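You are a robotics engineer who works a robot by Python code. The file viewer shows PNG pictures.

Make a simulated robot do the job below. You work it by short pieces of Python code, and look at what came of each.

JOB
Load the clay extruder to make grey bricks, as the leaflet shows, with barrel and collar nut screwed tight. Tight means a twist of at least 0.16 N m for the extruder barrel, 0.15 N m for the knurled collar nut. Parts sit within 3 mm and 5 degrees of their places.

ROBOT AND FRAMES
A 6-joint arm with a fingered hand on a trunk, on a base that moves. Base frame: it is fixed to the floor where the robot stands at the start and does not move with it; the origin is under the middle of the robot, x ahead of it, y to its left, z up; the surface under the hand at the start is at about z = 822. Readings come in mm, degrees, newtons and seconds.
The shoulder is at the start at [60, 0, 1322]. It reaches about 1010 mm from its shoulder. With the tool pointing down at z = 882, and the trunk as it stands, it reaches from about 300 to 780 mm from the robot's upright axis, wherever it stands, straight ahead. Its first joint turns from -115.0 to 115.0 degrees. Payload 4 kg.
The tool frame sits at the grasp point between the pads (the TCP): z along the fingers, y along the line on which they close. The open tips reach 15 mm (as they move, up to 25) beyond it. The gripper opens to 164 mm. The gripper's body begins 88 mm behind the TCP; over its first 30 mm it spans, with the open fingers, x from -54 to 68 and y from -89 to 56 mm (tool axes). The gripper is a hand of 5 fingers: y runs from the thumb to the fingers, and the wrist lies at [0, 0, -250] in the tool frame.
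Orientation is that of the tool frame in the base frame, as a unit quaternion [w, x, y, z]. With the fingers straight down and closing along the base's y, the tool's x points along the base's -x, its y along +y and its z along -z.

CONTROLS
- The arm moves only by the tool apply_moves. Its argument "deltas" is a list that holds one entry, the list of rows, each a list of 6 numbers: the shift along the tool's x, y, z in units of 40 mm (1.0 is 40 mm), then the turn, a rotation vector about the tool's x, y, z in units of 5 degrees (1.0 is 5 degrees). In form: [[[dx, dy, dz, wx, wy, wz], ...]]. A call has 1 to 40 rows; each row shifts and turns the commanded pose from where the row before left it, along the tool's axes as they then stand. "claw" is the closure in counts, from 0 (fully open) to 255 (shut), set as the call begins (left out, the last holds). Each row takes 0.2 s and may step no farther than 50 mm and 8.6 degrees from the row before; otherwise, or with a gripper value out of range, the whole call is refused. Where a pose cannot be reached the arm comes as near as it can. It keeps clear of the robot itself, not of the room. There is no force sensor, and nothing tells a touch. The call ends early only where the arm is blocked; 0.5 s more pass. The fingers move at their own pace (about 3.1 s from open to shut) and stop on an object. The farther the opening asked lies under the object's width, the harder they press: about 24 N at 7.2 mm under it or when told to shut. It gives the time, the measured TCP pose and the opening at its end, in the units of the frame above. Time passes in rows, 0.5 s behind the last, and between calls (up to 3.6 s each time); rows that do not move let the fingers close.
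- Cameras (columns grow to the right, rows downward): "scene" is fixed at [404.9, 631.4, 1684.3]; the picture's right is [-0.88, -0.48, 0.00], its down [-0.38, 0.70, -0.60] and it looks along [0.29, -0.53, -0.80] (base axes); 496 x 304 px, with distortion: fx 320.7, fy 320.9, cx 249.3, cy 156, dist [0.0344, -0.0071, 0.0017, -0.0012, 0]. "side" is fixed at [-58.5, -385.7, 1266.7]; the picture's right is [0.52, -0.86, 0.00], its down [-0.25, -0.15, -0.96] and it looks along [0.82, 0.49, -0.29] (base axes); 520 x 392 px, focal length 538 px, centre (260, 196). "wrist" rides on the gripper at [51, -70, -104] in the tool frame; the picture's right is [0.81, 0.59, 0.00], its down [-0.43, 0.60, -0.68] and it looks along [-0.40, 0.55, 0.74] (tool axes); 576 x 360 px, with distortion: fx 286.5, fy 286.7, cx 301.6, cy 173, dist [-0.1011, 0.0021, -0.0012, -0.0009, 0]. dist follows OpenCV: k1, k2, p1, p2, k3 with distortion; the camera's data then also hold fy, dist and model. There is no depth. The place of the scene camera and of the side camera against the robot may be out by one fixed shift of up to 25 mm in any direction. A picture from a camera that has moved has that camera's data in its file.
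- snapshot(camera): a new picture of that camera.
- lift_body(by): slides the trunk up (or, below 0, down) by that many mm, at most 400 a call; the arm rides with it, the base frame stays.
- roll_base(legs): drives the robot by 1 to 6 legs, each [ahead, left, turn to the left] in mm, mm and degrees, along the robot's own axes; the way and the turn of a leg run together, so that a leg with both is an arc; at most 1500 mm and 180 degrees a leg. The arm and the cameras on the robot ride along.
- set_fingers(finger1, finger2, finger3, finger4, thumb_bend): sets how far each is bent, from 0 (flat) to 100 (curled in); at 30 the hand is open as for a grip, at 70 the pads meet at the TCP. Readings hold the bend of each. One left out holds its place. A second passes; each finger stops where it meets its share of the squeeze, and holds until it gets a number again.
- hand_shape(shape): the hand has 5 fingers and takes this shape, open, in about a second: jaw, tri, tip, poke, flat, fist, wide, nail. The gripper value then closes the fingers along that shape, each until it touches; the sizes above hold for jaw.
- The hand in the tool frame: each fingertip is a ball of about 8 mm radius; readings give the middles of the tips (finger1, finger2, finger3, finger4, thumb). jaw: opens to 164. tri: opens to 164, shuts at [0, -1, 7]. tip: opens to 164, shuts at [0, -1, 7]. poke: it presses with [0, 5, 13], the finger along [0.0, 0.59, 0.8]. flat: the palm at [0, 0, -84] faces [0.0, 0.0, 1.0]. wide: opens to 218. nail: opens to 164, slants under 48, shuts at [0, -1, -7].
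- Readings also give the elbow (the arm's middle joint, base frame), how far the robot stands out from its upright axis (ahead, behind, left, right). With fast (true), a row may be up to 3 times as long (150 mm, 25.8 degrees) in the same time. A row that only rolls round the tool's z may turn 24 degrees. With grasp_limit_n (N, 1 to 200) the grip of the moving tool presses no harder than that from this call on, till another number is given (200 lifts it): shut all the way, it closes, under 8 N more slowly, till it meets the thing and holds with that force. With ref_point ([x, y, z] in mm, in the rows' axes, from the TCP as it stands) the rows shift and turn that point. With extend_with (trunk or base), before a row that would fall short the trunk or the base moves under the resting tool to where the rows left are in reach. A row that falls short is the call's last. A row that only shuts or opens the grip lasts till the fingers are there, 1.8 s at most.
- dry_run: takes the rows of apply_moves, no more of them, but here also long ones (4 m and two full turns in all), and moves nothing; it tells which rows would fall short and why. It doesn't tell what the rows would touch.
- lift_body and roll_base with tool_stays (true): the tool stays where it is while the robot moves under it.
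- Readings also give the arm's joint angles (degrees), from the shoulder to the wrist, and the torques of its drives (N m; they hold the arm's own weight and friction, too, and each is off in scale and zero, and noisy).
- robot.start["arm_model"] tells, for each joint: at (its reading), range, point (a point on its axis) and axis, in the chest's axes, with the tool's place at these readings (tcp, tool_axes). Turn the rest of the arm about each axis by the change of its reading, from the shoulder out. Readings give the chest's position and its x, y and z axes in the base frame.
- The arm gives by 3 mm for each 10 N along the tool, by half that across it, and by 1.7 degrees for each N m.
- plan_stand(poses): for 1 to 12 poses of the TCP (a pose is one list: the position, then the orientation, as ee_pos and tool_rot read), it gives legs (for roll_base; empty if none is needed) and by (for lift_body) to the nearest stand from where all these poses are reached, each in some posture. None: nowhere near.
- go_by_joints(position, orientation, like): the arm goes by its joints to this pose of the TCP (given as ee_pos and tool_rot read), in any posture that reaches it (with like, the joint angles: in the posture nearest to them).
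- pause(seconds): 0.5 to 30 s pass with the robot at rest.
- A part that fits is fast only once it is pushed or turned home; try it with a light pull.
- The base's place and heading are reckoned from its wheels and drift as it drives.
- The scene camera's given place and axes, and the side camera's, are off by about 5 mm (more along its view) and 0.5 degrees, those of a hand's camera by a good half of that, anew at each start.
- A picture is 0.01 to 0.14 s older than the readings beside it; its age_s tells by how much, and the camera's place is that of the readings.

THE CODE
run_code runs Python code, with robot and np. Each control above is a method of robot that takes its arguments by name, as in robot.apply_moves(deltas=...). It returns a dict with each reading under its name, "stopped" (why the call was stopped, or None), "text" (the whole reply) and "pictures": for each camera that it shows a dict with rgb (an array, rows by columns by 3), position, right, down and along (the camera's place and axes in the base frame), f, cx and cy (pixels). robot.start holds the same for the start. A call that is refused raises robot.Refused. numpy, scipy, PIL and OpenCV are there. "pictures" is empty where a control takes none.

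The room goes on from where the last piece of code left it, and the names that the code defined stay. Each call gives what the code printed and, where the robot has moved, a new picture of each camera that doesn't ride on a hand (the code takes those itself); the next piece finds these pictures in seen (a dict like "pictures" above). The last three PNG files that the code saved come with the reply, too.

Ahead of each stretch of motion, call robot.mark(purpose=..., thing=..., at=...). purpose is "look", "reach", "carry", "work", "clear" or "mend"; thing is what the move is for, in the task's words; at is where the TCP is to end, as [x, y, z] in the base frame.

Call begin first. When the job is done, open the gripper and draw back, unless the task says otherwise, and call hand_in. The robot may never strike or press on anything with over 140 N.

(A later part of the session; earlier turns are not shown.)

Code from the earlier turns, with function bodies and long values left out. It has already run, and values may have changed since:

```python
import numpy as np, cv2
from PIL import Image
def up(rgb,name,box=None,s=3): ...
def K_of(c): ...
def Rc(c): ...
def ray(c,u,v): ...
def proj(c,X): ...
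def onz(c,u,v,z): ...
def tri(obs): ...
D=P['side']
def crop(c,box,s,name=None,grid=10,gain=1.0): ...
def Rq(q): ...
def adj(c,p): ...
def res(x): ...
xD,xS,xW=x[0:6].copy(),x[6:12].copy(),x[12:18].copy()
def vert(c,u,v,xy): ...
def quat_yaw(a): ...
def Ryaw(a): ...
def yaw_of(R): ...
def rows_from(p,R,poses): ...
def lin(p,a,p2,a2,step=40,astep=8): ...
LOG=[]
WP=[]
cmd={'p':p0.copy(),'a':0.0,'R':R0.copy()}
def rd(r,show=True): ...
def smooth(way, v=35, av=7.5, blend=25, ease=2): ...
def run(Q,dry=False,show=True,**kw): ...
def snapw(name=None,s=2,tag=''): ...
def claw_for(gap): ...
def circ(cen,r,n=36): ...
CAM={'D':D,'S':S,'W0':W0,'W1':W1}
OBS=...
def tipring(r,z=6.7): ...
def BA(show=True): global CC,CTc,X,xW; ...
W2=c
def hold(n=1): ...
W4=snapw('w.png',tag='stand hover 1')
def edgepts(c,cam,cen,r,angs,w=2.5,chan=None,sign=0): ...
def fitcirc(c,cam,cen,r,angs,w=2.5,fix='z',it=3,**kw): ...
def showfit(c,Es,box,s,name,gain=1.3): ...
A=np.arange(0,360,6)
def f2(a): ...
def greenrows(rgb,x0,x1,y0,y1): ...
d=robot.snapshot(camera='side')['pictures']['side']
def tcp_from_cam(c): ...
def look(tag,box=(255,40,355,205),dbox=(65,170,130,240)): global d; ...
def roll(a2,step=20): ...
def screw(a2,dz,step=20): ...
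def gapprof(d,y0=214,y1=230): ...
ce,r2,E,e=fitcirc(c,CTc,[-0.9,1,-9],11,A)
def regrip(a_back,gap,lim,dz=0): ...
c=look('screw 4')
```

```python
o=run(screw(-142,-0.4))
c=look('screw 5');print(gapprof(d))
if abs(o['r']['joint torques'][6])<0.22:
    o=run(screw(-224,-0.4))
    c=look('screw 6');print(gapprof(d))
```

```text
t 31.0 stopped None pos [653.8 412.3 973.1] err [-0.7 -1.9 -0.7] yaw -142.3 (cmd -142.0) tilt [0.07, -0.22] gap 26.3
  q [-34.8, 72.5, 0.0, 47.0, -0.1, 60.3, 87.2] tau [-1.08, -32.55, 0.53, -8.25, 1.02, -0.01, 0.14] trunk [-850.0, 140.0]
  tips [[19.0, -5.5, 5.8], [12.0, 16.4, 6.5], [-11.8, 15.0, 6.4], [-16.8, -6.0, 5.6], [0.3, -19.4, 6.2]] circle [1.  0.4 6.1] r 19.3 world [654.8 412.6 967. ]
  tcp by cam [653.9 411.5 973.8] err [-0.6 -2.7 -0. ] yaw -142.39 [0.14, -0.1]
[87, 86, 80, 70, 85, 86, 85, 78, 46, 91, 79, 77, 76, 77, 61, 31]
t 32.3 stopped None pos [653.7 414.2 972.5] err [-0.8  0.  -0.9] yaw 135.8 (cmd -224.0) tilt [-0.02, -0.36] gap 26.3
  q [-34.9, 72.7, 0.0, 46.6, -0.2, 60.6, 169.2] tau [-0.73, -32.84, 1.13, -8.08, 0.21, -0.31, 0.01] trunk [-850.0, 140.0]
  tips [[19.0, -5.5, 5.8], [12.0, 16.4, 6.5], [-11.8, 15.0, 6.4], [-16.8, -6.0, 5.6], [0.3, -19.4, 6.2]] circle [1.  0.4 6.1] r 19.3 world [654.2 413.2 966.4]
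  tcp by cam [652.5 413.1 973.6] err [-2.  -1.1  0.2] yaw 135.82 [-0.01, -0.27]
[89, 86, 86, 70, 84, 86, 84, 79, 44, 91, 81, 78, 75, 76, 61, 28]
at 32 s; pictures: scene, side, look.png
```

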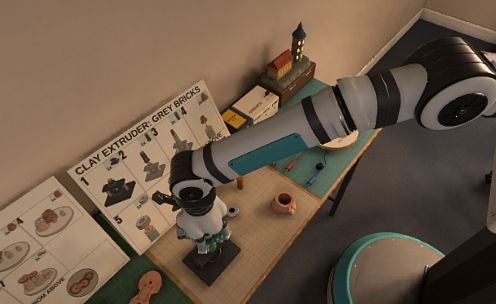

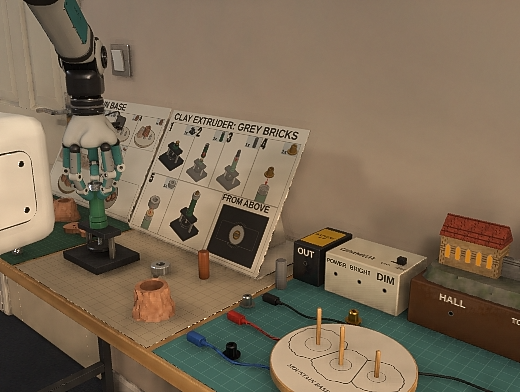

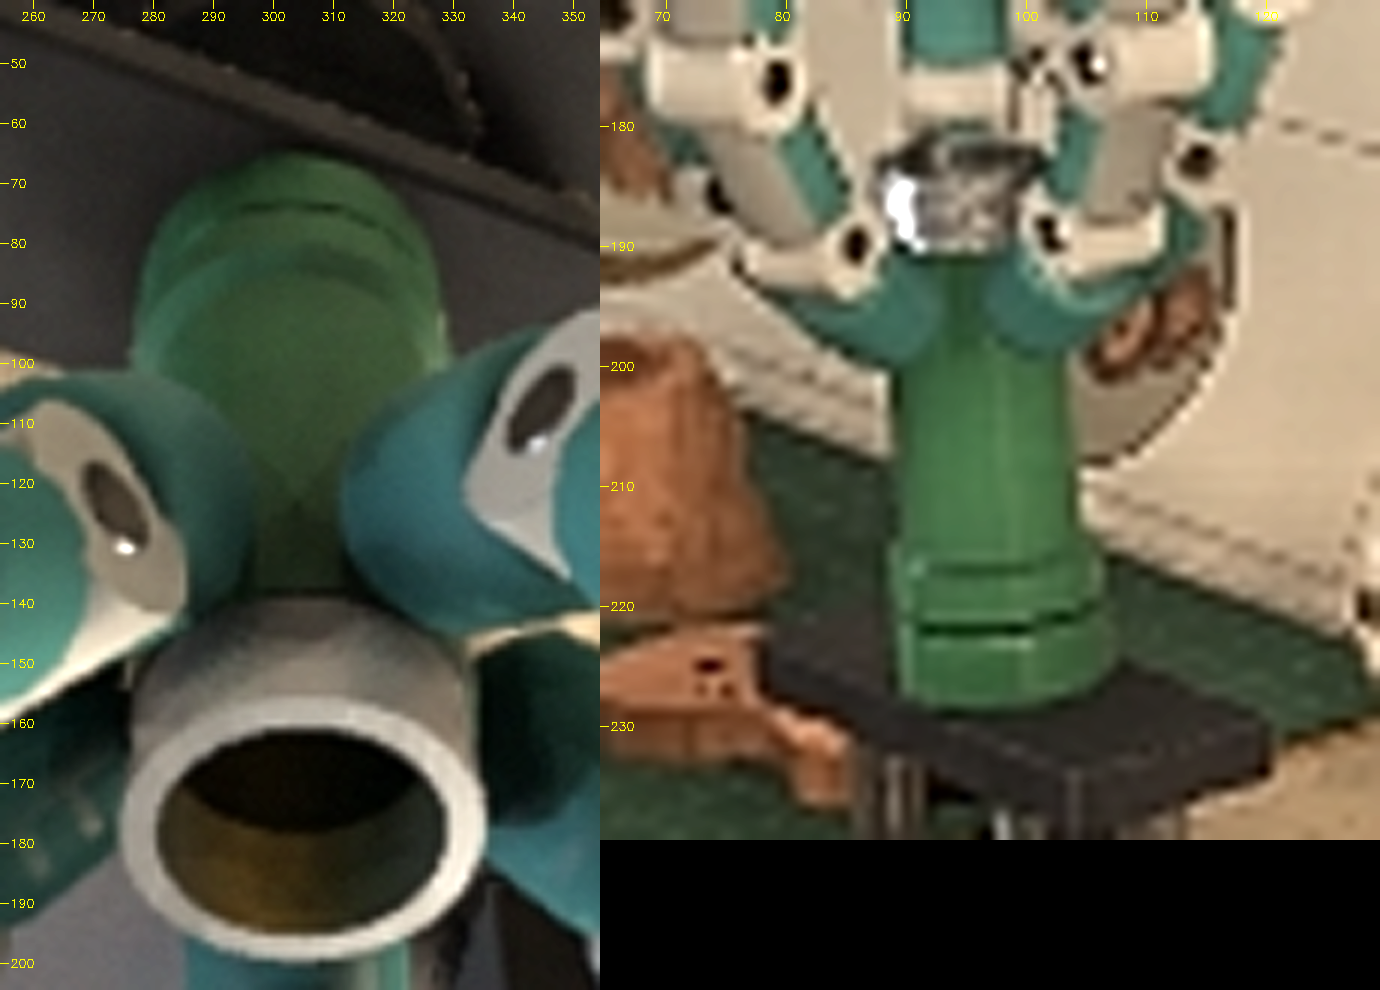

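```python
L=[w_ for w_ in WP if 'side' in w_]
ims=[]
for w_ in L:
    im=crop(w_['side'],(84,176,112,232),8,grid=0,gain=1.4);cv2.putText(im,w_['tag'],(5,15),0,.5,(255,255,0),1);ims.append(im)
    ce,r2,E,e=fitcirc(w_['c'],CTc,[-0.9,1,-10],11,A)
    o_,r_=ray(CTc,*proj(CTc,ce)[0])
    print(w_['tag'],'cmd z',w_['st']['cmd'][2],'meas',w_['st']['p'][2],'top in tool',f2(ce),f2(r2),w_['st']['r']['joint torques'][6])
Image.fromarray(np.vstack([np.hstack(ims[:4]),np.hstack(ims[4:8])])).save('a.png')
```

```text
on piston cmd z 978.5 meas 978.0 top in tool [-0.01, 0.08, -10.0] 10.98 0.0
screw 1 cmd z 976.5 meas 977.3 top in tool [-0.34, -0.09, -10.0] 11.02 0.15
screw 2 cmd z 975.9 meas 975.6 top in tool [-0.23, 0.91, -10.0] 10.99 0.09
screw 3 cmd z 975.0 meas 975.1 top in tool [0.12, 0.61, -10.0] 10.99 0.16
regrip 1 cmd z 975.0 meas 974.6 top in tool [-0.71, 1.71, -10.0] 11.24 0.03
screw 4 cmd z 974.2 meas 973.8 top in tool [-1.16, 1.87, -10.0] 11.25 0.02
screw 5 cmd z 973.8000000000001 meas 973.1 top in tool [-0.87, 1.97, -10.0] 11.22 0.14
screw 6 cmd z 973.4000000000001 meas 972.5 top in tool [-0.72, 1.61, -10.0] 11.23 0.01
at 32 s; pictures: a.png
```

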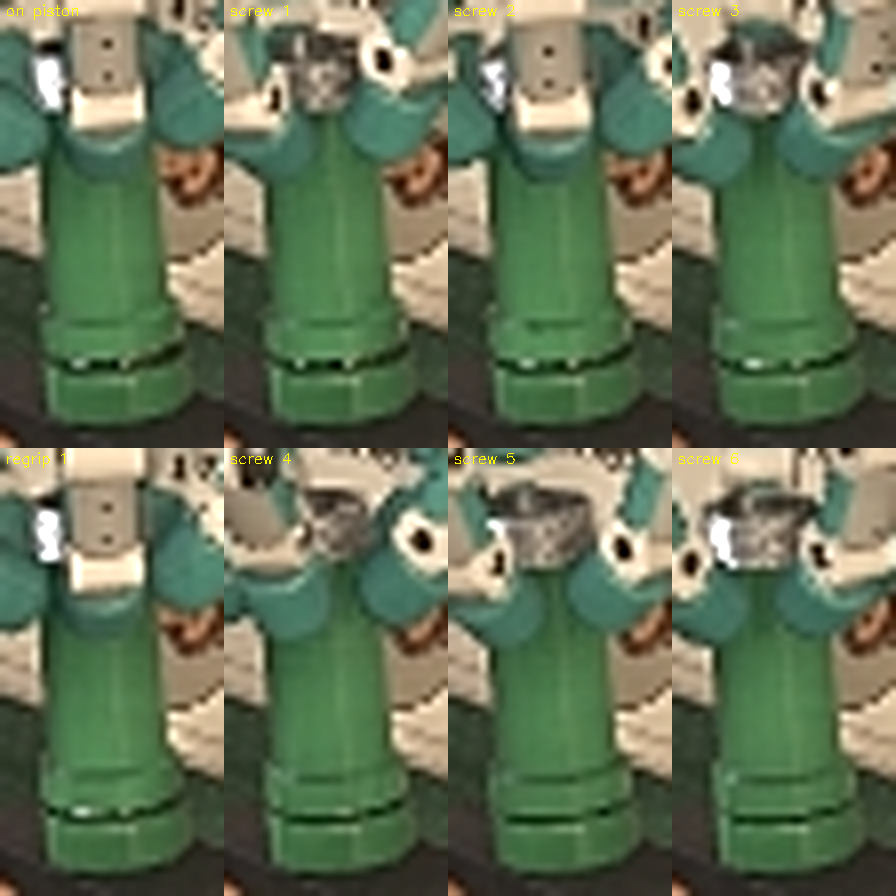

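```python
o=regrip(108,40,14)
for a2 in (25,-58,-141,-224):
    o=run(screw(a2,-0.35))
    c=look('screw3 %d'%a2);print(gapprof(d))
    if abs(o['r']['joint torques'][6])>0.22: break
```

```text
open 42.3 [653.  413.6 972.9] 0.04
t 39.1 stopped None pos [652.6 414.2 972.6] err [-1.9  0.  -0.8] yaw 108.1 (cmd 108.0) tilt [-0.04, -0.25] gap 28.9
  q [-34.8, 72.7, 0.0, 46.8, -0.1, 60.4, -163.1] tau [1.74, -32.13, 0.87, -9.39, -0.58, -0.53, -0.01] trunk [-850.0, 140.0]
  tips [[20.3, -6.3, 6.2], [11.1, 15.9, 6.0], [-11.4, 14.3, 5.9], [-19.2, -5.6, 5.2], [-0.5, -21.2, 5.2]] circle [ 0.7 -1.4  5.7] r 20.1 world [654.1 413.9 966.9]
t 40.5 stopped None pos [653.9 414.4 971.7] err [-0.6  0.2 -1.4] yaw 24.8 (cmd 25.0) tilt [0.0, 0.0] gap 28.7
  q [-34.8, 73.2, 0.0, 45.9, 0.0, 60.8, -80.0] tau [1.32, -29.9, 1.38, -8.26, -0.29, 0.12, 0.03] trunk [-850.0, 140.0]
  tips [[20.3, -6.3, 6.2], [11.1, 16.0, 5.1], [-9.7, 14.6, 6.1], [-18.0, -5.2, 6.0], [-0.5, -21.2, 5.2]] circle [ 1.4 -1.5  5.7] r 19.7 world [653.2 412.5 966. ]
  tcp by cam [655.3 415.1 971.8] err [ 0.8  0.9 -1.3] yaw 24.82 [-0.03, 0.05]
[89, 89, 86, 79, 86, 83, 82, 80, 46, 87, 78, 75, 75, 76, 60, 29]
t 41.9 stopped None pos [655.6 413.3 972.4] err [ 1.1 -0.9 -0.3] yaw -58.1 (cmd -58.0) tilt [0.2, -0.11] gap 28.7
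  q [-34.7, 72.9, 0.0, 46.4, -0.2, 60.5, 2.8] tau [1.34, -32.16, 0.71, -7.2, -0.14, 0.57, 0.01] trunk [-850.0, 140.0]
  tips [[20.3, -6.3, 6.2], [10.7, 15.9, 5.7], [-9.7, 14.6, 6.1], [-18.0, -5.2, 6.0], [-0.5, -21.2, 5.2]] circle [ 1.3 -1.6  5.8] r 19.7 world [653.6 413.6 966.6]
  tcp by cam [657.  414.3 971.9] err [ 2.5  0.1 -0.8] yaw -57.98 [0.14, -0.09]
[89, 89, 86, 81, 87, 84, 83, 82, 58, 89, 80, 77, 77, 76, 62, 28]
t 43.5 stopped None pos [653.8 412.1 971.4] err [-0.7 -2.1 -1. ] yaw -141.0 (cmd -141.0) tilt [0.01, -0.36] gap 28.3
  q [-34.8, 73.1, 0.0, 46.2, -0.3, 60.8, 85.8] tau [-0.24, -32.89, 0.96, -7.92, 0.42, -0.33, 0.03] trunk [-850.0, 140.0]
  tips [[20.3, -6.3, 6.2], [10.7, 15.9, 5.7], [-10.6, 14.7, 6.0], [-18.0, -5.2, 6.0], [-0.5, -21.2, 5.2]] circle [ 1.2 -1.4  5.8] r 19.8 world [653.9 413.9 965.6]
  tcp by cam [656.  411.3 971.2] err [ 1.5 -2.9 -1.1] yaw -140.95 [0.04, -0.33]
[90, 89, 85, 86, 94, 83, 83, 82, 72, 92, 81, 80, 78, 77, 62, 29]
t 44.9 stopped None pos [654.  412.7 969.8] err [-0.5 -1.5 -2.2] yaw 135.8 (cmd -224.0) tilt [-0.02, -0.36] gap 28.4
  q [-34.8, 73.2, 0.0, 46.1, -0.2, 60.9, 169.1] tau [0.83, -33.69, 1.13, -8.84, -0.19, -0.91, -0.03] trunk [-850.0, 140.0]
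  tips [[19.6, -4.5, 6.2], [10.7, 15.9, 5.7], [-10.6, 14.7, 6.0], [-18.0, -5.2, 6.0], [-0.5, -21.2, 5.2]] circle [ 0.8 -1.3  5.8] r 19.5 world [655.4 413.  964. ]
  tcp by cam [653.  412.9 970.5] err [-1.5 -1.3 -1.5] yaw 135.87 [-0.06, -0.36]
[89, 88, 83, 87, 107, 84, 84, 84, 80, 90, 82, 81, 79, 77, 62, 28]
at 45 s; pictures: scene, side, look.png
```

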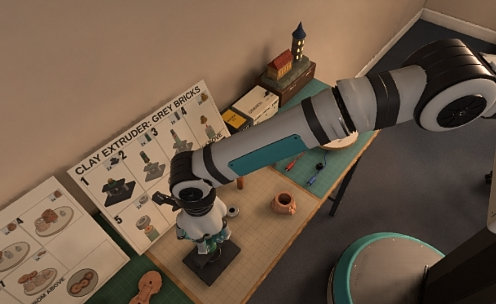

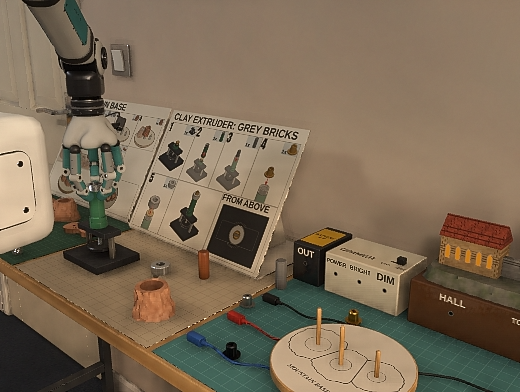

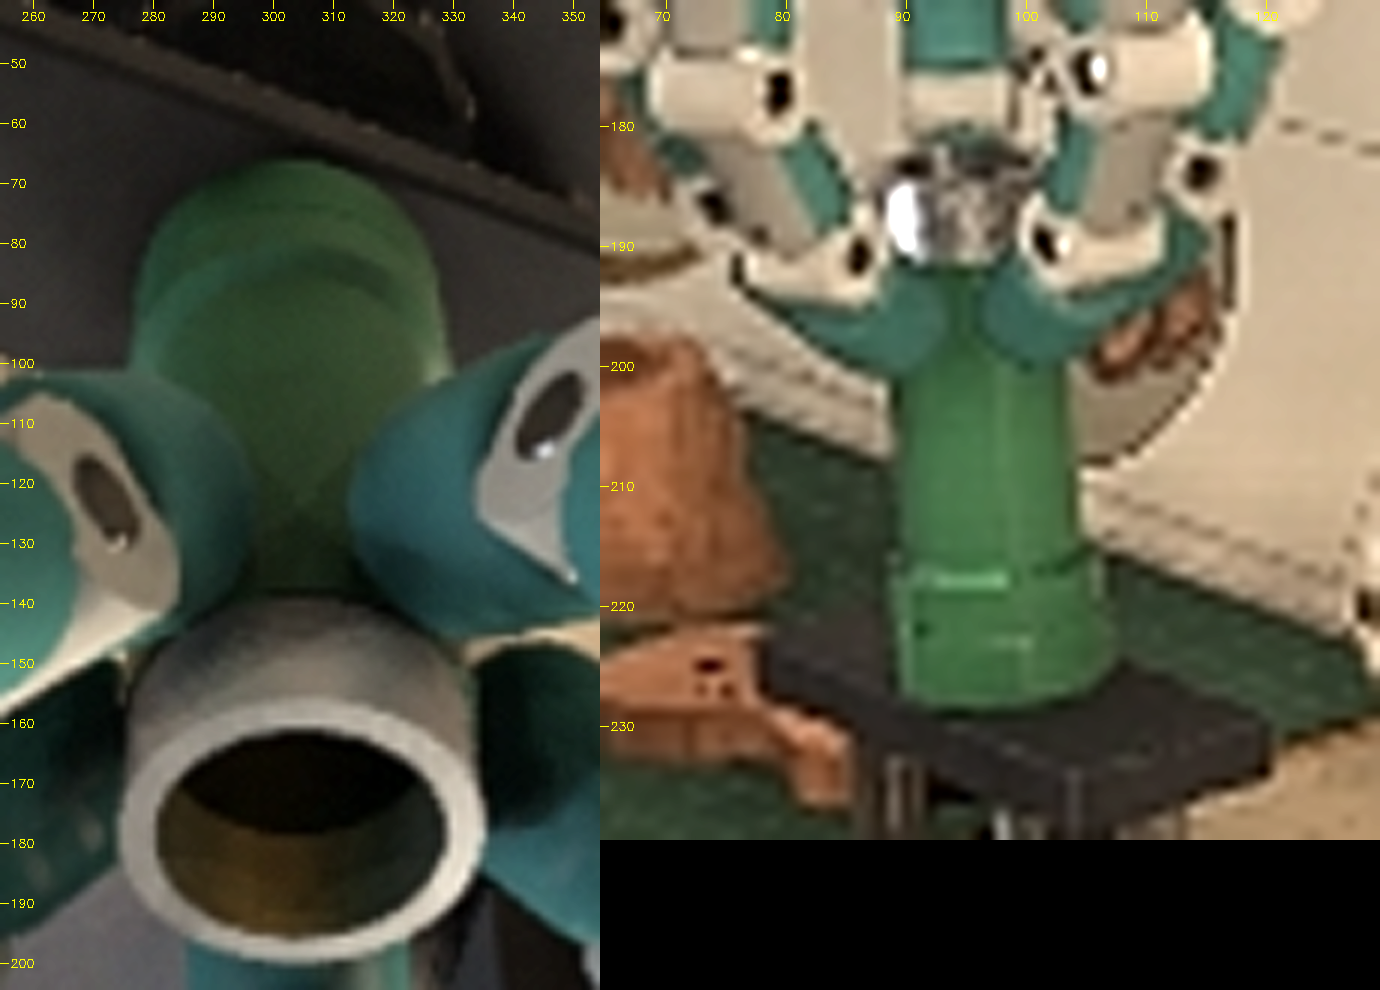

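```python
def standshift(d,ref=D):
    a=ref['rgb'][245:280,58:145].astype(np.float32).mean(2);b=d['rgb'][245:280,58:145].astype(np.float32).mean(2)
    b=b*a.mean()/b.mean();return round(float(np.abs(a-b).mean()),2),round(float(np.percentile(np.abs(a-b),99)),1)
print(standshift(d))
o=regrip(108,40,14)
for a2 in (78,48,18,-12,-42,-72,-102):
    o=run(screw(a2,-0.1,15))
    c=look('screw4 %d'%a2);print(gapprof(d),standshift(d))
    if abs(o['r']['joint torques'][6])>0.17: break
```

```text
(2.08, 9.6)
open 40.9 [655.3 412.8 971.9] -0.05
t 51.1 stopped None pos [655.3 412.8 971.4] err [ 0.8 -1.4 -0.6] yaw 107.8 (cmd 108.0) tilt [0.35, -0.11] gap 26.3
  q [-34.9, 72.9, 0.0, 46.5, -0.4, 60.3, -162.8] tau [-0.06, -32.47, 1.08, -8.26, 0.12, -0.5, 0.05] trunk [-850.0, 140.0]
  tips [[18.6, -6.2, 6.0], [12.4, 16.1, 5.9], [-12.5, 15.9, 6.2], [-19.2, -5.7, 6.2], [0.1, -19.4, 5.3]] circle [-0.1  0.5  5.9] r 19.9 world [654.8 412.8 965.5]
t 52.3 stopped None pos [654.  412.  970.6] err [-0.5 -2.2 -1.3] yaw 77.8 (cmd 78.0) tilt [-0.03, -0.32] gap 25.9
  q [-34.9, 73.2, 0.0, 46.0, -0.2, 60.8, -132.9] tau [-0.64, -32.4, 1.29, -8.95, 0.39, -0.17, 0.0] trunk [-850.0, 140.0]
  tips [[18.6, -6.2, 6.0], [11.3, 16.0, 4.7], [-11.2, 15.6, 5.7], [-19.2, -5.7, 6.2], [0.1, -19.4, 5.3]] circle [-0.1 -0.1  5.6] r 19.6 world [654.1 412.  965. ]
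  tcp by cam [654.2 414.2 970.6] err [-0.3 -0.  -1.3] yaw 77.91 [0.04, -0.21]
[89, 88, 85, 86, 107, 86, 87, 86, 85, 92, 84, 82, 81, 79, 63, 29] (2.17, 9.9)
t 53.4 stopped None pos [653.9 412.  970.4] err [-0.6 -2.2 -1.4] yaw 47.9 (cmd 48.0) tilt [0.19, -0.42] gap 26.3
  q [-34.9, 73.1, 0.0, 46.2, -0.4, 60.6, -102.7] tau [-0.68, -32.0, 1.49, -8.14, 0.42, -0.08, 0.06] trunk [-850.0, 140.0]
  tips [[18.6, -6.2, 5.3], [11.2, 16.3, 4.5], [-12.7, 16.0, 5.3], [-19.2, -5.7, 6.2], [0.1, -19.4, 5.3]] circle [-0.3  0.3  5.3] r 19.8 world [653.9 412.4 965.1]
  tcp by cam [653.9 413.1 970.3] err [-0.6 -1.1 -1.5] yaw 47.77 [0.15, -0.42]
[90, 90, 87, 87, 113, 88, 88, 86, 85, 92, 84, 81, 80, 79, 63, 29] (2.08, 9.2)
t 54.4 stopped None pos [654.6 414.2 970.4] err [ 0.1  0.  -1.3] yaw 17.9 (cmd 18.0) tilt [-0.19, -0.26] gap 26.2
  q [-34.8, 73.4, 0.0, 45.7, -0.1, 61.0, -73.1] tau [-0.09, -31.82, 0.95, -8.46, 0.58, 0.14, 0.34] trunk [-850.0, 140.0]
  tips [[18.2, -8.2, 5.9], [13.5, 15.1, 5.8], [-9.4, 17.7, 6.2], [-18.8, -4.2, 5.9], [0.1, -19.4, 5.3]] circle [0.4 0.4 5.8] r 19.8 world [654.1 414.4 964.6]
  tcp by cam [654.9 413.6 969.9] err [ 0.4 -0.6 -1.8] yaw 17.98 [-0.2, -0.29]
[89, 88, 86, 87, 113, 89, 87, 84, 84, 91, 83, 81, 80, 79, 63, 29] (2.07, 9.6)
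at 54 s; pictures: scene, side, look.png
```

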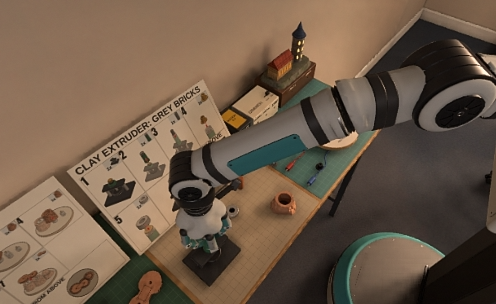

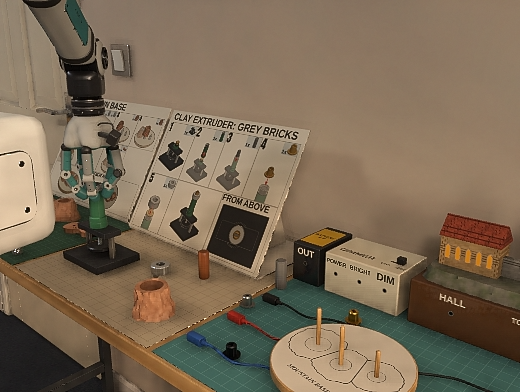

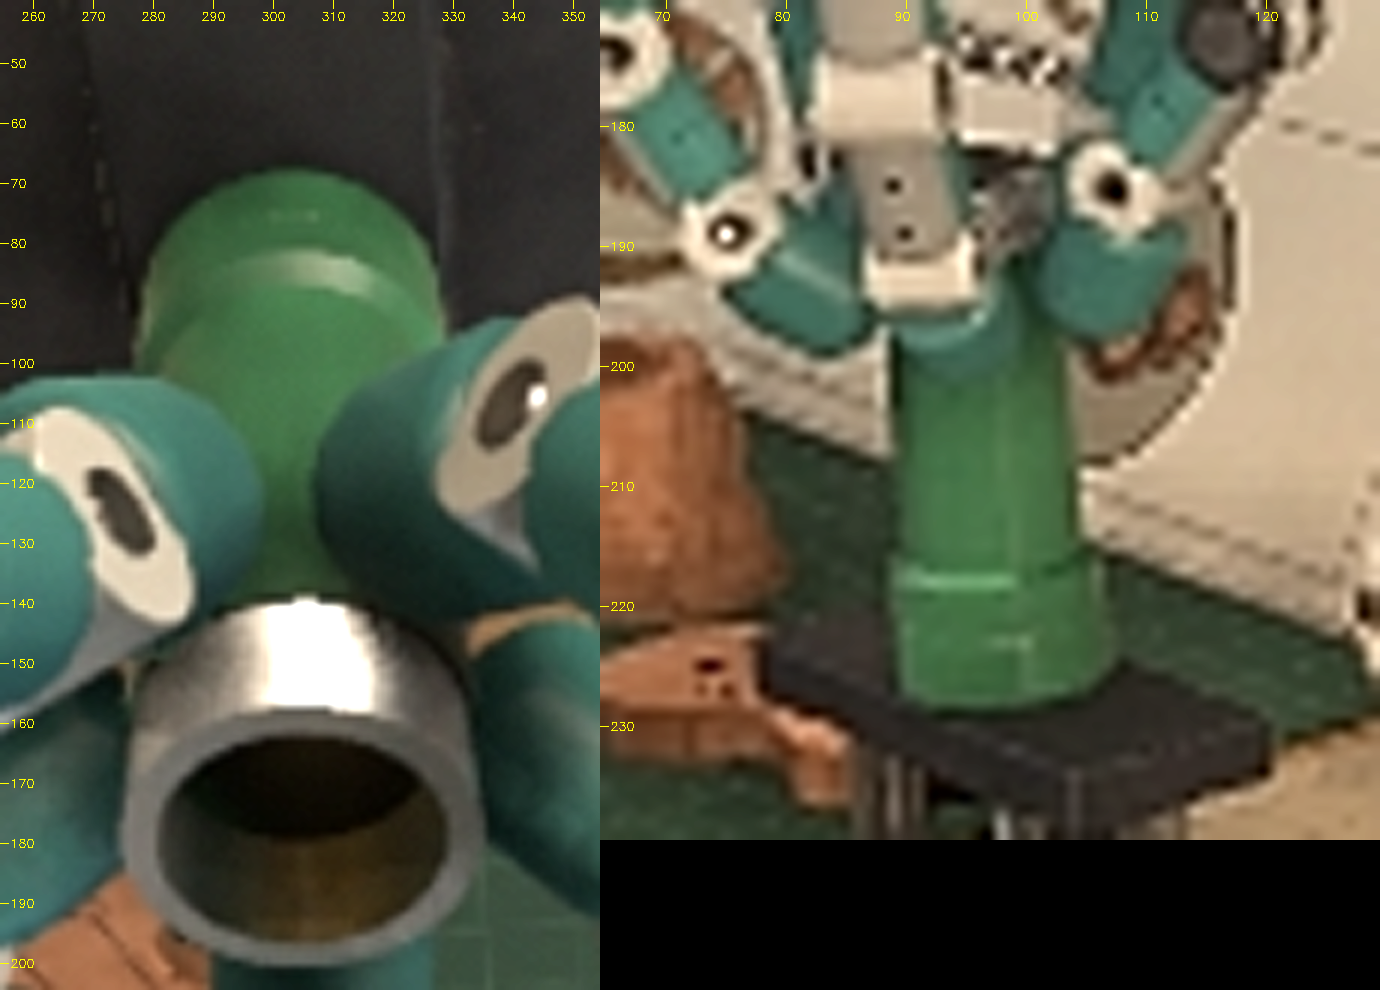

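```python
base7=[l['r']['joint torques'][6] for l in LOG[:-1]];print(np.round([np.mean(base7),np.std(base7)],3).tolist(),len(base7))
T=[]
for k in range(3):
    r=robot.pause(seconds=0.5);T.append(r['joint torques'][6]);print(r['joint torques'],r['ee_pos'],r['fingertips'])
print(T)
```

```text
[0.031, 0.06] 24
[-0.44, -32.89, 1.28, -8.04, 0.54, 0.01, 0.36] [654.4, 414.3, 970.4] [[17.8, -7.6, 6.6], [11.8, 14.7, 4.8], [-10.2, 16.4, 6.0], [-18.8, -5.4, 5.9], [0.1, -19.4, 5.3]]
[-0.42, -32.2, 0.91, -8.22, 0.59, 0.01, 0.35] [654.3, 414.3, 970.4] [[17.8, -7.6, 6.6], [11.8, 14.7, 4.8], [-11.3, 15.7, 6.4], [-19.1, -6.1, 6.1], [0.1, -19.4, 5.3]]
[-0.19, -31.91, 1.25, -8.37, 0.63, -0.09, 0.39] [654.2, 414.3, 970.4] [[17.8, -7.6, 6.6], [11.8, 14.7, 4.8], [-11.3, 15.7, 6.4], [-19.1, -6.1, 6.1], [0.1, -19.4, 5.3]]
[0.36, 0.35, 0.39]
at 56 s; pictures: scene, side
```

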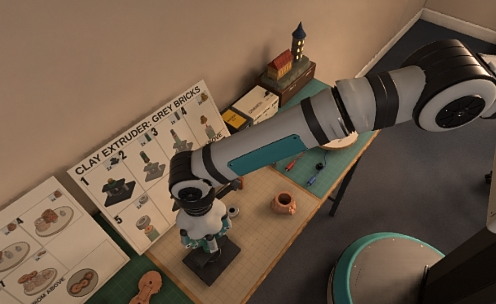

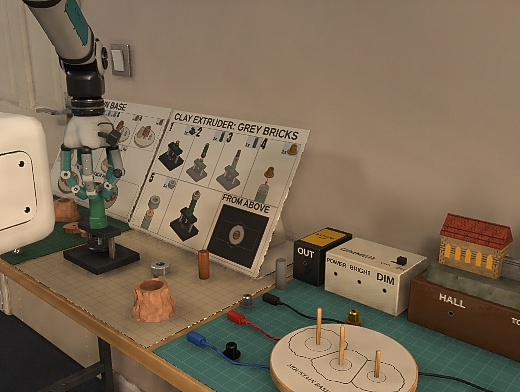

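```python
G=[l for l in LOG if abs(l['cmd'][0]-654.5)<.01 and l['rad']<21]
print('barrel axis from grips',np.mean([l['p'][:2] for l in G],0),np.mean([l['cw'][:2] for l in G],0))
zz=[]
for w_ in WP[-8:]:
    ce,r2,E,e=fitcirc(w_['c'],CTc,[-0.9,1,-11],11.0,A,fix='r');pc,Rt=tcp_from_cam(w_['c'])
    zz.append(pc+Rt@ce);print(f2(ce),f2(pc+Rt@ce))
print(np.mean(zz,0))
def jointrz(stt,az_tool,uv,off=10.5):
    R=stt['R'];p=stt['p'];e=R@np.array([np.cos(np.radians(az_tool)),np.sin(np.radians(az_tool)),0]);n=np.cross(e,R[:,2])
    o_,r_=ray(CC['D'],*uv);n*=np.sign(n@(o_-p));t=(off-n@(o_-p))/(n@r_);Xp=o_+t*r_-p
    return round(Xp@e,1),round(Xp@R[:,2],1)
print('hover f3',[jointrz(LOG[0],126,u) for u in[(370.5,207.8),(371.3,230.2)]],'thumb',[jointrz(LOG[0],270,u) for u in[(477.7,217.8),(466.5,239.7)]])
print('around f3',[jointrz(LOG[1],126,u) for u in[(376.5,268.8),(382,289.8)]],'thumb',[jointrz(LOG[1],270,u) for u in[(462,277.5)]])
print('held f3',[jointrz(LOG[2],126,u) for u in[(381.7,271.5),(389.5,292.8)]],'thumb',[jointrz(LOG[2],270,u) for u in[(455.7,279)]])
Dc=CC['D'];Sc=CC['S'];Z0=822.6
for n,b,t in [('OUT FL',(292.8,277.5),(294.5,240.8)),('OUT FR',(317.5,285.8),(319.7,249.5)),('DIM FL',(324.5,289),(325.8,251.5)),('DIM FR',(395.5,315),(398.5,274)),]:
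    B=onz(Dc,*b,Z0);print(n,B,vert(Dc,*t,B))
print('HALL top corner',tri([(Dc,410.5,278.5),(Sc,281,93),(CC['W1'],229.5,122.5)]))
print('DIM top corner',tri([(Dc,398.5,274),(CC['W1'],231,144)]))
print('OUT top FL',tri([(Dc,294.5,240.8),(CC['W1'],244,272),(CC['W0'],246.3,251.5)]))
print('leaf TR',tri([(Dc,310.5,129.5),(Sc,202.5,79)]))
crop(W2,(200,260,360,345),8,'a.png',gain=1.3)
```

```text
barrel axis from grips [654.  413.3] [654.2 413.2]
[0.35, 0.08, -11.95] [652.67, 412.86, 985.56]
[0.39, -0.45, -12.53] [655.16, 414.55, 984.31]
[0.42, -0.21, -12.32] [656.58, 414.56, 984.26]
[-0.01, 0.01, -11.75] [655.97, 411.36, 982.97]
[0.23, 0.06, -12.1] [653.13, 412.75, 982.62]
[-0.3, 0.6, -12.04] [653.68, 414.66, 982.68]
[-0.51, 0.33, -12.19] [654.01, 413.77, 982.53]
[0.18, 0.34, -12.35] [654.62, 413.94, 982.25]
[654.5 413.6 983.4]
hover f3 [(np.float64(72.3), np.float64(-45.4)), (np.float64(68.7), np.float64(-11.7))] thumb [(np.float64(72.8), np.float64(-47.0)), (np.float64(61.4), np.float64(-14.9))]
around f3 [(np.float64(59.4), np.float64(-39.7)), (np.float64(48.7), np.float64(-8.5))] thumb [(np.float64(58.9), np.float64(-40.5))]
held f3 [(np.float64(50.9), np.float64(-37.9)), (np.float64(36.7), np.float64(-7.3))] thumb [(np.float64(50.6), np.float64(-38.9))]
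OUT FL [780.6  38.6 822.6] [781.2  37.3 896.3]
OUT FR [773.3 -15.7 822.6] [773.8 -16.9 893.5]
DIM FL [768.2 -31.8 822.6] [768.  -31.3 894.9]
DIM FR [ 743.4 -169.2  822.6] [ 743.2 -168.3  895.3]
HALL top corner (array([ 737.3, -189.6,  895.9]), [0.8, 1.6, 0.9])
DIM top corner (array([ 740.5, -169.4,  896.3]), [0.5, 0.5])
OUT top FL (array([780.7,  37.4, 896.3]), [0.3, 0.9, 0.9])
leaf TR (array([ 883. ,   61.1, 1084.7]), [0.2, 0.2])
at 56 s; pictures: a.png
```

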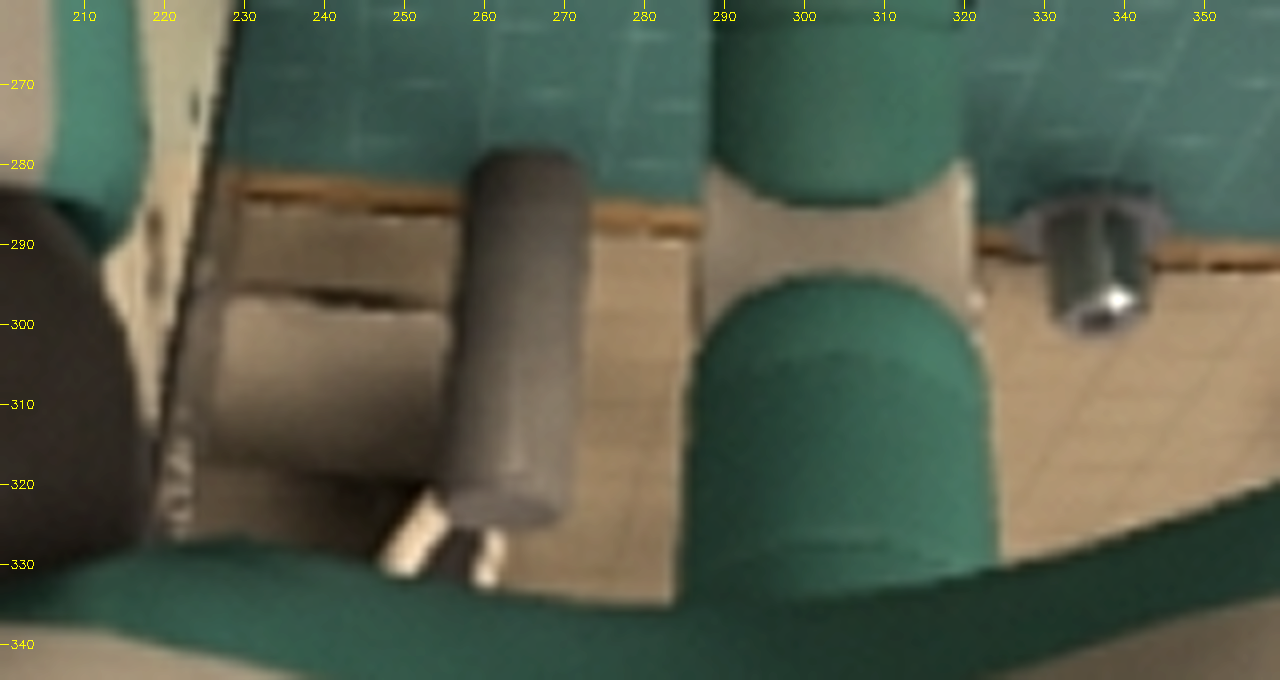

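```python
AX=np.array([654.2,413.4]);RIM=982.5
robot.mark(purpose='clear',thing='extruder barrel',at=[654.5,414,1015])
Q=np.r_[hold(2),[[654.5,414.2,z,18] for z in (975,985,1000)]]
Qa=Q
sv=dict(cmd);cmd['p']=Q[-1,:3].copy()
Qb=smooth([(654.5,414.2,1030,18),(715,120,990,29),(735.6,40.5,955,32),(735.6,40.5,925,32)],v=40,blend=[20,60,25]);cmd.update(sv)
print(np.r_[Qa,Qb],run(np.r_[Qa,Qb],dry=True))
```

```text
[[ 654.5  414.2  971.7   18. ]
 [ 654.5  414.2  971.7   18. ]
 [ 654.5  414.2  975.    18. ]
 [ 654.5  414.2  985.    18. ]
 [ 654.5  414.2 1000.    18. ]
 [ 654.5  414.2 1012.2   18. ]
 [ 657.3  400.5 1027.7   18.5]
 [ 664.7  364.8 1023.3   19.8]
 [ 672.   329.2 1018.4   21.2]
 [ 679.3  293.6 1013.6   22.5]
 [ 686.6  258.  1008.8   23.8]
 [ 693.9  222.4 1003.9   25.2]
 [ 701.3  186.8  999.1   26.5]
 [ 708.7  151.4  993.6   27.8]
 [ 716.5  116.5  985.4   29.1]
 [ 724.7   82.8  973.6   30.4]
 [ 732.9   50.8  957.9   31.6]
 [ 735.6   40.5  937.2   32. ]
 [ 735.6   40.5  925.    32. ]] every row is in reach
fingertips at the last pose, as now bent (base frame): [[722.0, 24.0, 919.0], [716.0, 46.0, 920.0], [735.0, 59.0, 919.0], [753.0, 45.0, 919.0], [745.0, 23.0, 919.0]]
at 56 s; pictures: scene, side
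```

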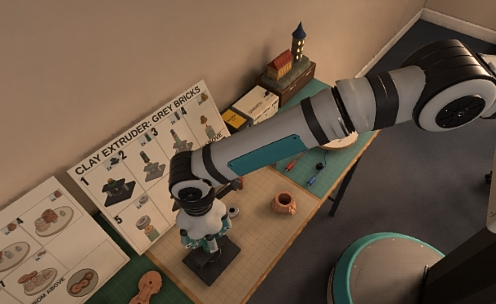

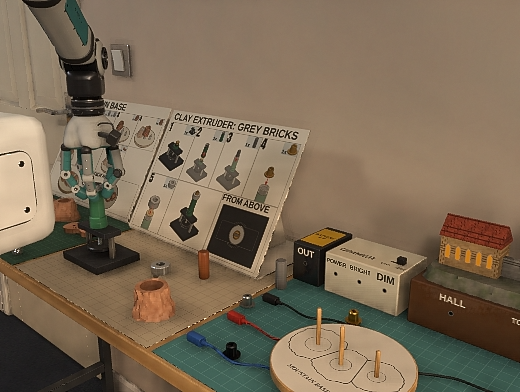

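```python
Q=np.r_[hold(2),[[654.5,414.2,z,18] for z in (976,988,1003,1014)]]
o=run(Q,claw=claw_for(44))
Wb=snapw(None,tag='barrel alone')
ce,r2,E,e=fitcirc(Wb,adj(Wb,xW),[*AX,RIM],11.0,A);print('rim',f2(ce),f2(r2),f2(e))
crop(Wb,(240,20,370,190),6,'b.png',gain=1.4)
robot.mark(purpose='reach',thing='grey clay slug',at=[735.6,39.8,877])
Q=smooth([(660,390,1018,19),(715,120,990,29),(735.6,40.5,955,32),(735.6,40.5,925,32)],v=40,blend=[12,60,25])
o=run(Q)
W6=snapw('w.png',tag='slug hover')
crop(W6,(220,40,380,190),7,'a.png',gain=1.4)
```

```text
t 58.4 stopped None pos [ 654.4  413.8 1013.1] err [-0.1 -0.4 -0.9] yaw 17.7 (cmd 18.0) tilt [-0.32, -0.17] gap 44.3
  q [-34.7, 69.0, 0.0, 47.7, 0.0, 63.5, -73.1] tau [0.51, -31.41, 1.14, -7.96, -0.04, -0.29, 0.03] trunk [-850.0, 140.0]
  tips [[28.5, -9.3, 7.5], [17.3, 24.0, 5.8], [-18.4, 24.1, 5.7], [-28.0, -9.1, 6.7], [0.4, -30.1, 7.2]] circle [0.  0.  6.6] r 29.9 world [ 654.3  413.8 1006.5]
rim [654.45, 414.98, 982.5] 11.01 0.06
t 62.0 stopped None pos [734.3  40.5 924.3] err [-1.3  0.  -0.7] yaw 31.7 (cmd 32.0) tilt [0.13, -0.44] gap 44.3
  q [-3.5, 68.4, 0.0, 63.2, -0.5, 48.3, -117.7] tau [0.27, -30.31, 0.86, -7.04, -0.12, -0.42, 0.04] trunk [-850.0, 140.0]
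  tips [[28.5, -9.3, 7.5], [17.3, 24.0, 5.8], [-18.4, 24.1, 5.7], [-28.0, -9.1, 6.7], [0.4, -30.1, 7.2]] circle [0.  0.  6.6] r 29.9 world [734.3  40.4 917.7]
at 62 s; pictures: scene, side, b.png, w.png, a.png
```

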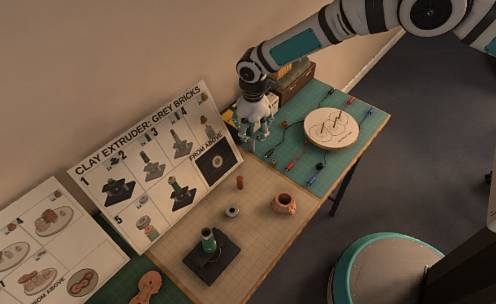

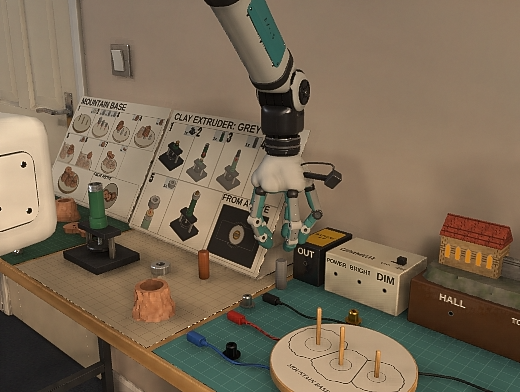

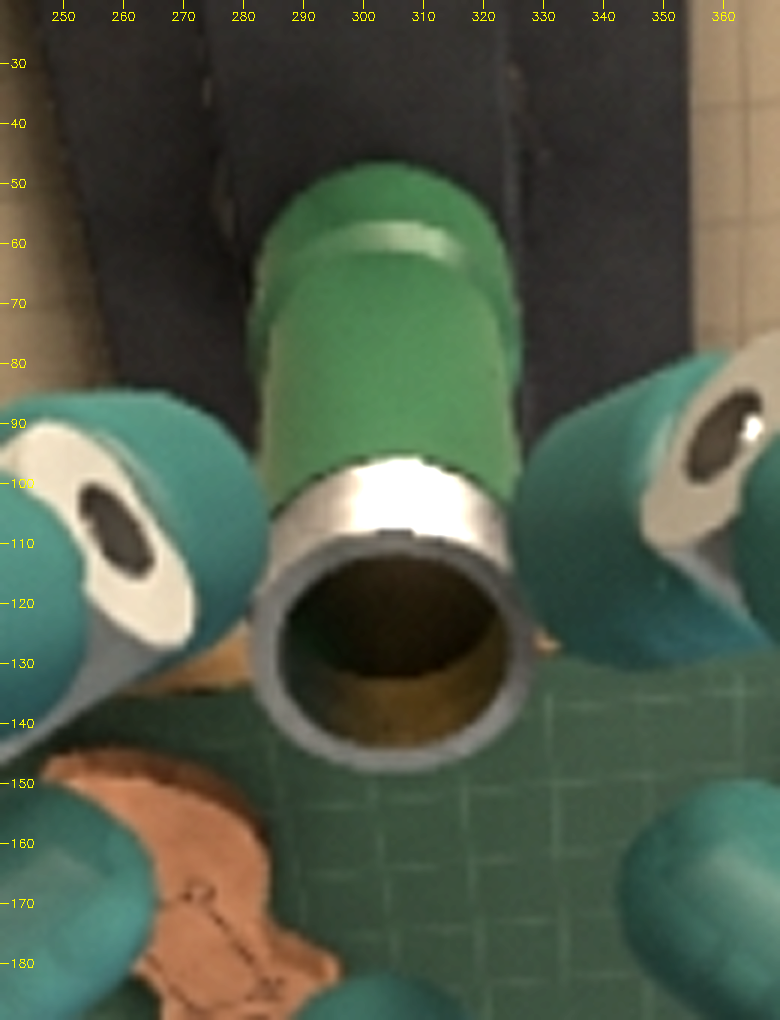

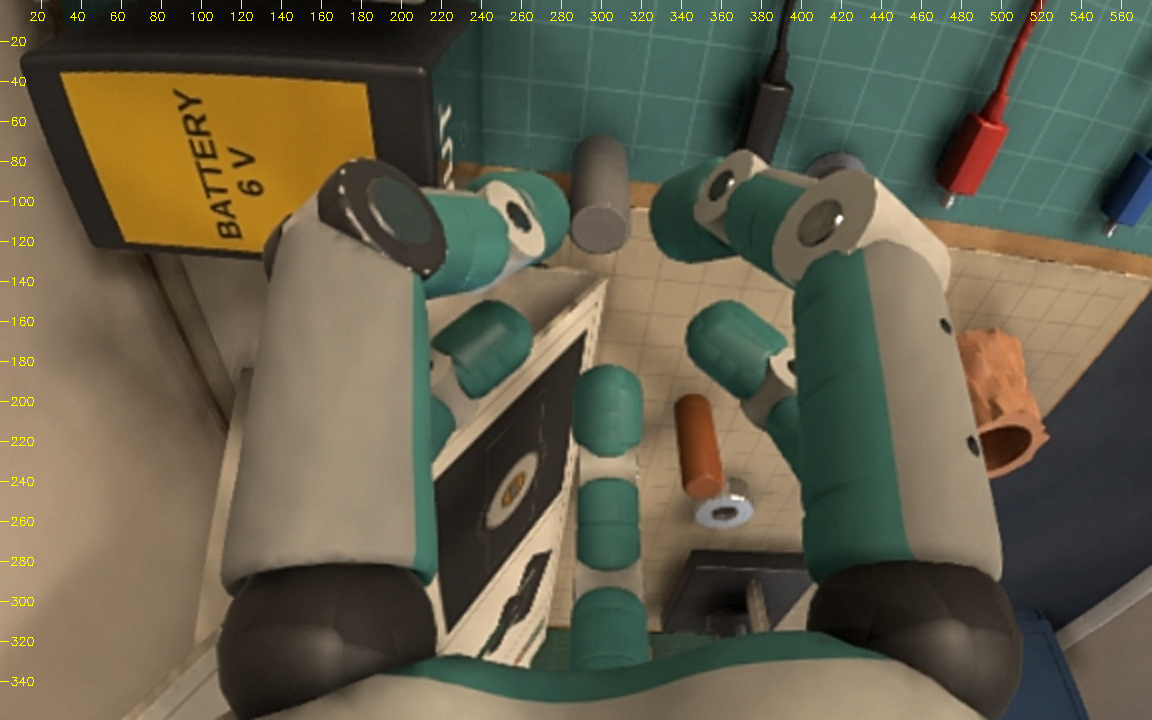

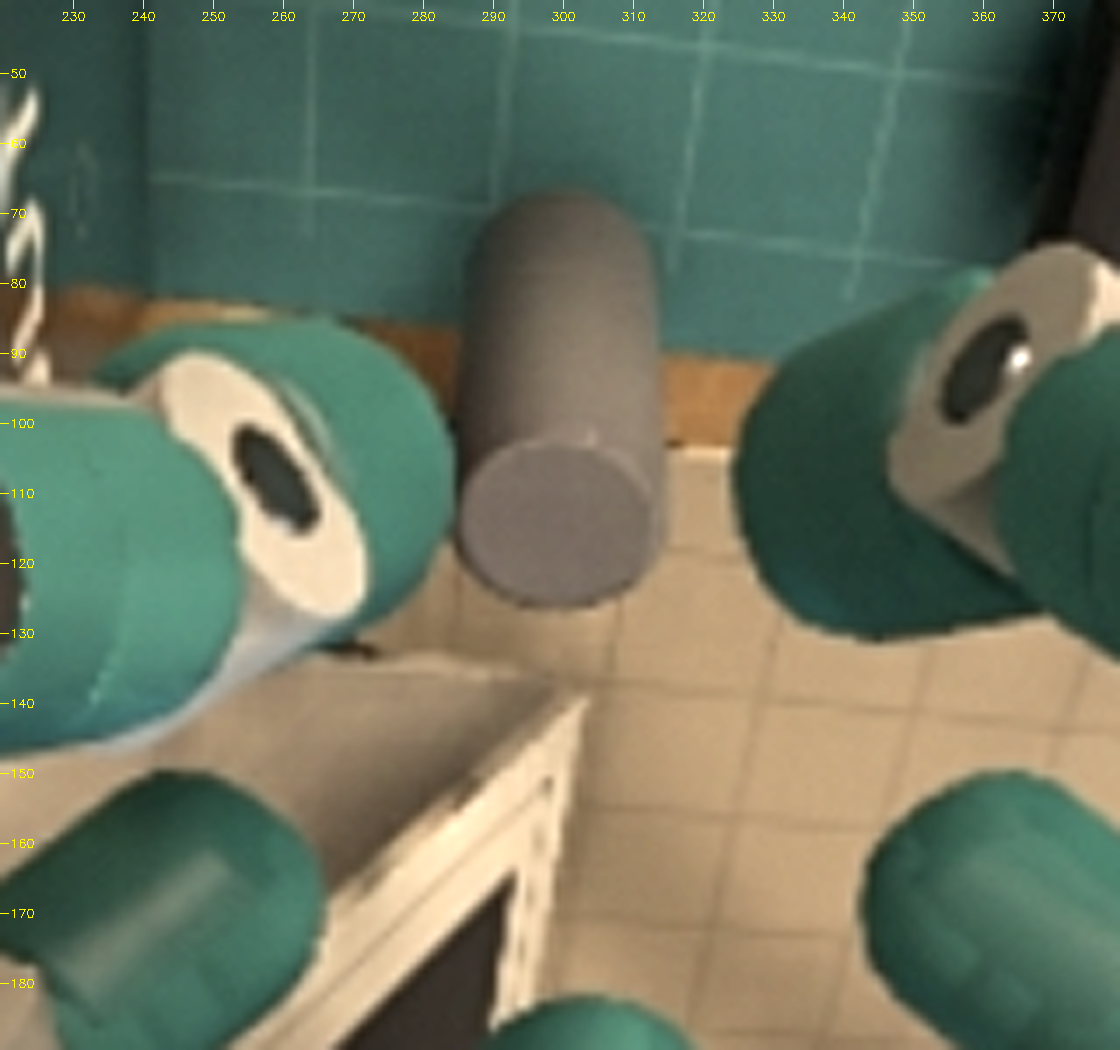

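```python
CAM['W6']=W6;CAM['W4']=W4;CAM['W2']=W2
crop(W6,(330,185,400,275),10,'a.png',gain=1.3)
ce,r2,E,e=fitcirc(W6,adj(W6,xW),[736.3,41,875.4],8.3,A,w=3);print(f2(ce),f2(r2),f2(e),f2(proj(adj(W6,xW),ce)))
OBS+=[('grey','W6',(299.2,114.7),.4),('leafcorner','W6',(303,138.8),.8),('piston','W4',(301.4,57.5),.6),('grey','W2',(262.4,322.6),.6),('steel','W2',(336.6,298.7),.6),('barrel','W2',(303.9,176.4),.4)]
BA()
print('box corner',onz(CC['W6'],215.5,34.5,896))
```

```text
[736.05, 42.32, 875.4] 8.77 0.41 [[298.37, 115.3]]
cost 23.6 xW [-1.31, -0.72, -3.44, 0.07, -0.19, 0.02] sd [0.59, 0.54, 0.81, 0.16, 0.17, 0.15]
barrel [ 680.8 -211.6  897. ] sd [0.6 0.8 1.1] [('D', [0.3, 0.1]), ('S', [-0.0, -0.0]), ('W1', [0.2, 0.1]), ('W2', [-0.1, -0.0])]
brass [ 687.6 -115.7  842.4] sd [0.8 0.9 1.3] [('D', [0.1, 0.3]), ('S', [-0.3, -0.4]), ('W0', [-0.0, -0.2]), ('W1', [0.0, 0.2])]
collar [674.5 273.1 838.2] sd [1.2 1.5 1.8] [('D', [-0.1, -0.1]), ('S', [-0.2, -0.1]), ('W0', [-0.1, -0.3]), ('W1', [0.1, 0.1])]
dimcornerB [767.2 -30.2 823.9] sd [1.7 1.2 1.8] [('D', [-0.1, -0.3]), ('S', [-0.0, 0.2]), ('W0', [-0.1, -0.3])]
grey [735.2  41.2 875.8] sd [0.7 1.  1.3] [('D', [0.2, 0.2]), ('S', [-0.4, 0.3]), ('W0', [-0.4, 1.0]), ('W1', [0.3, -0.3]), ('W6', [0.1, 0.0]), ('W2', [-0.3, 0.1])]
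leafcorner [736.6  92.8 825.9] sd [1.  1.3 1.8] [('D', [-0.1, -0.5]), ('S', [0.0, 0.2]), ('W0', [0.8, 0.2]), ('W6', [-0.4, -1.9])]
orange [696.7 185.2 875.5] sd [1.3 1.4 1.7] [('D', [0.2, 0.1]), ('S', [-0.0, 0.1]), ('W0', [0.2, 0.2])]
peg1b [ 550.7 -117.6  856.1] sd [1.1 0.9 1.3] [('D', [0.0, -0.1]), ('S', [-0.1, 0.1]), ('W0', [0.0, -0.1])]
peg1t [ 551.5 -117.2  910.9] sd [1.  0.9 1.3] [('D', [-0.2, 0.3]), ('S', [0.1, -0.6]), ('W0', [-0.1, 0.1])]
peg2b [ 523.  -162.8  855.8] sd [1.  0.8 1.3] [('D', [0.2, -0.0]), ('S', [0.0, 0.2]), ('W0', [0.1, 0.1])]
peg2t [ 523.6 -162.2  909.8] sd [1.  0.8 1.4] [('D', [-0.1, 0.4]), ('S', [0.4, -0.9]), ('W0', [-0.1, 0.2])]
peg3b [ 521.4 -210.9  856.6] sd [0.8 0.7 1. ] [('D', [-0.1, -0.4]), ('S', [-0.0, 0.1]), ('W0', [0.2, -0.2]), ('W1', [-0.1, -0.1])]
peg3t [ 521.5 -210.5  893.2] sd [0.8 0.7 1. ] [('D', [-0.1, -0.3]), ('W0', [0.0, -0.4]), ('W1', [-0.2, 0.0])]
piston [654.1 412.  925.2] sd [0.9 1.1 2.1] [('D', [-0.2, 0.2]), ('S', [0.2, -0.0]), ('W0', [0.0, 0.3]), ('W4', [-0.1, -0.2])]
steel [644.7  56.7 841.4] sd [0.8 1.1 1.3] [('D', [-0.0, -0.1]), ('S', [-0.1, 0.1]), ('W0', [-0.0, 0.0]), ('W1', [-0.1, -0.1]), ('W2', [0.3, 0.1])]
[[1.9, -0.2], [-0.4, -0.4], [-0.1, -1.0], [-0.7, 0.6], [-0.7, 2.7]]
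box corner [768.6 -15.4 896. ]
at 62 s; pictures: a.png
```

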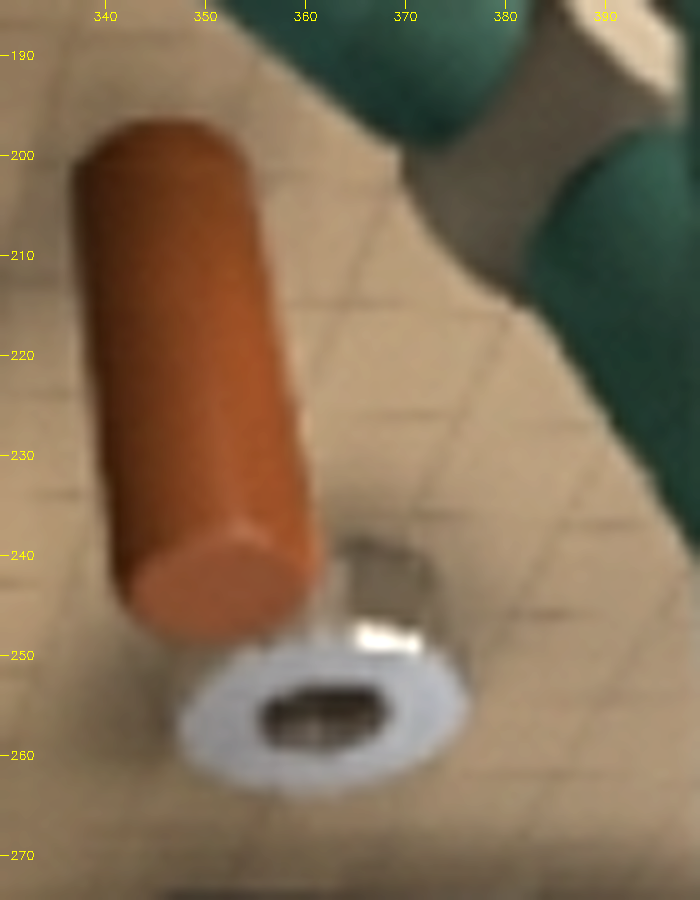

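```python
o_,r_=ray(CTc,299.2,114.7);zt=o['p'][2]-875.8;pt=o_+r_*(zt-o_[2])/r_[2];dv=o['R']@pt;print(pt,dv)
tx,ty=cmd['p'][:2]+dv[:2];print(tx,ty)
Q=smooth([(tx,ty,900,31),(tx,ty,876.7,31)],v=12,blend=5);print(Q)
o=run(Q,claw=claw_for(27))
W7=snapw('w.png',tag='slug around')
crop(W7,(250,70,360,210),8,'a.png',gain=1.4)
```

```text
[-3.6  0.6 48.5] [  2.8   2.1 -48.5]
738.4442239719382 42.57761435166799
[[736.   40.8 921.8  31.9]
 [736.7  41.3 915.4  31.6]
 [737.8  42.1 905.8  31.2]
 [738.4  42.6 896.1  31. ]
 [738.4  42.6 886.4  31. ]
 [738.4  42.6 879.9  31. ]
 [738.4  42.6 876.7  31. ]]
t 63.7 stopped None pos [735.9  40.9 874.4] err [-2.5 -1.7 -2.3] yaw 31.0 (cmd 31.0) tilt [-0.21, -0.53] gap 26.4
  q [-3.6, 75.5, 0.0, 57.1, -0.6, 47.4, -117.0] tau [0.46, -31.21, 0.9, -7.5, 0.01, -0.47, 0.01] trunk [-850.0, 140.0]
  tips [[19.6, -7.6, 6.7], [12.1, 17.7, 6.8], [-13.5, 16.8, 7.3], [-20.0, -5.6, 7.2], [0.5, -20.4, 5.8]] circle [0.1 0.6 6.8] r 21.0 world [735.5  41.3 867.6]
at 64 s; pictures: scene, side, w.png, a.png
```

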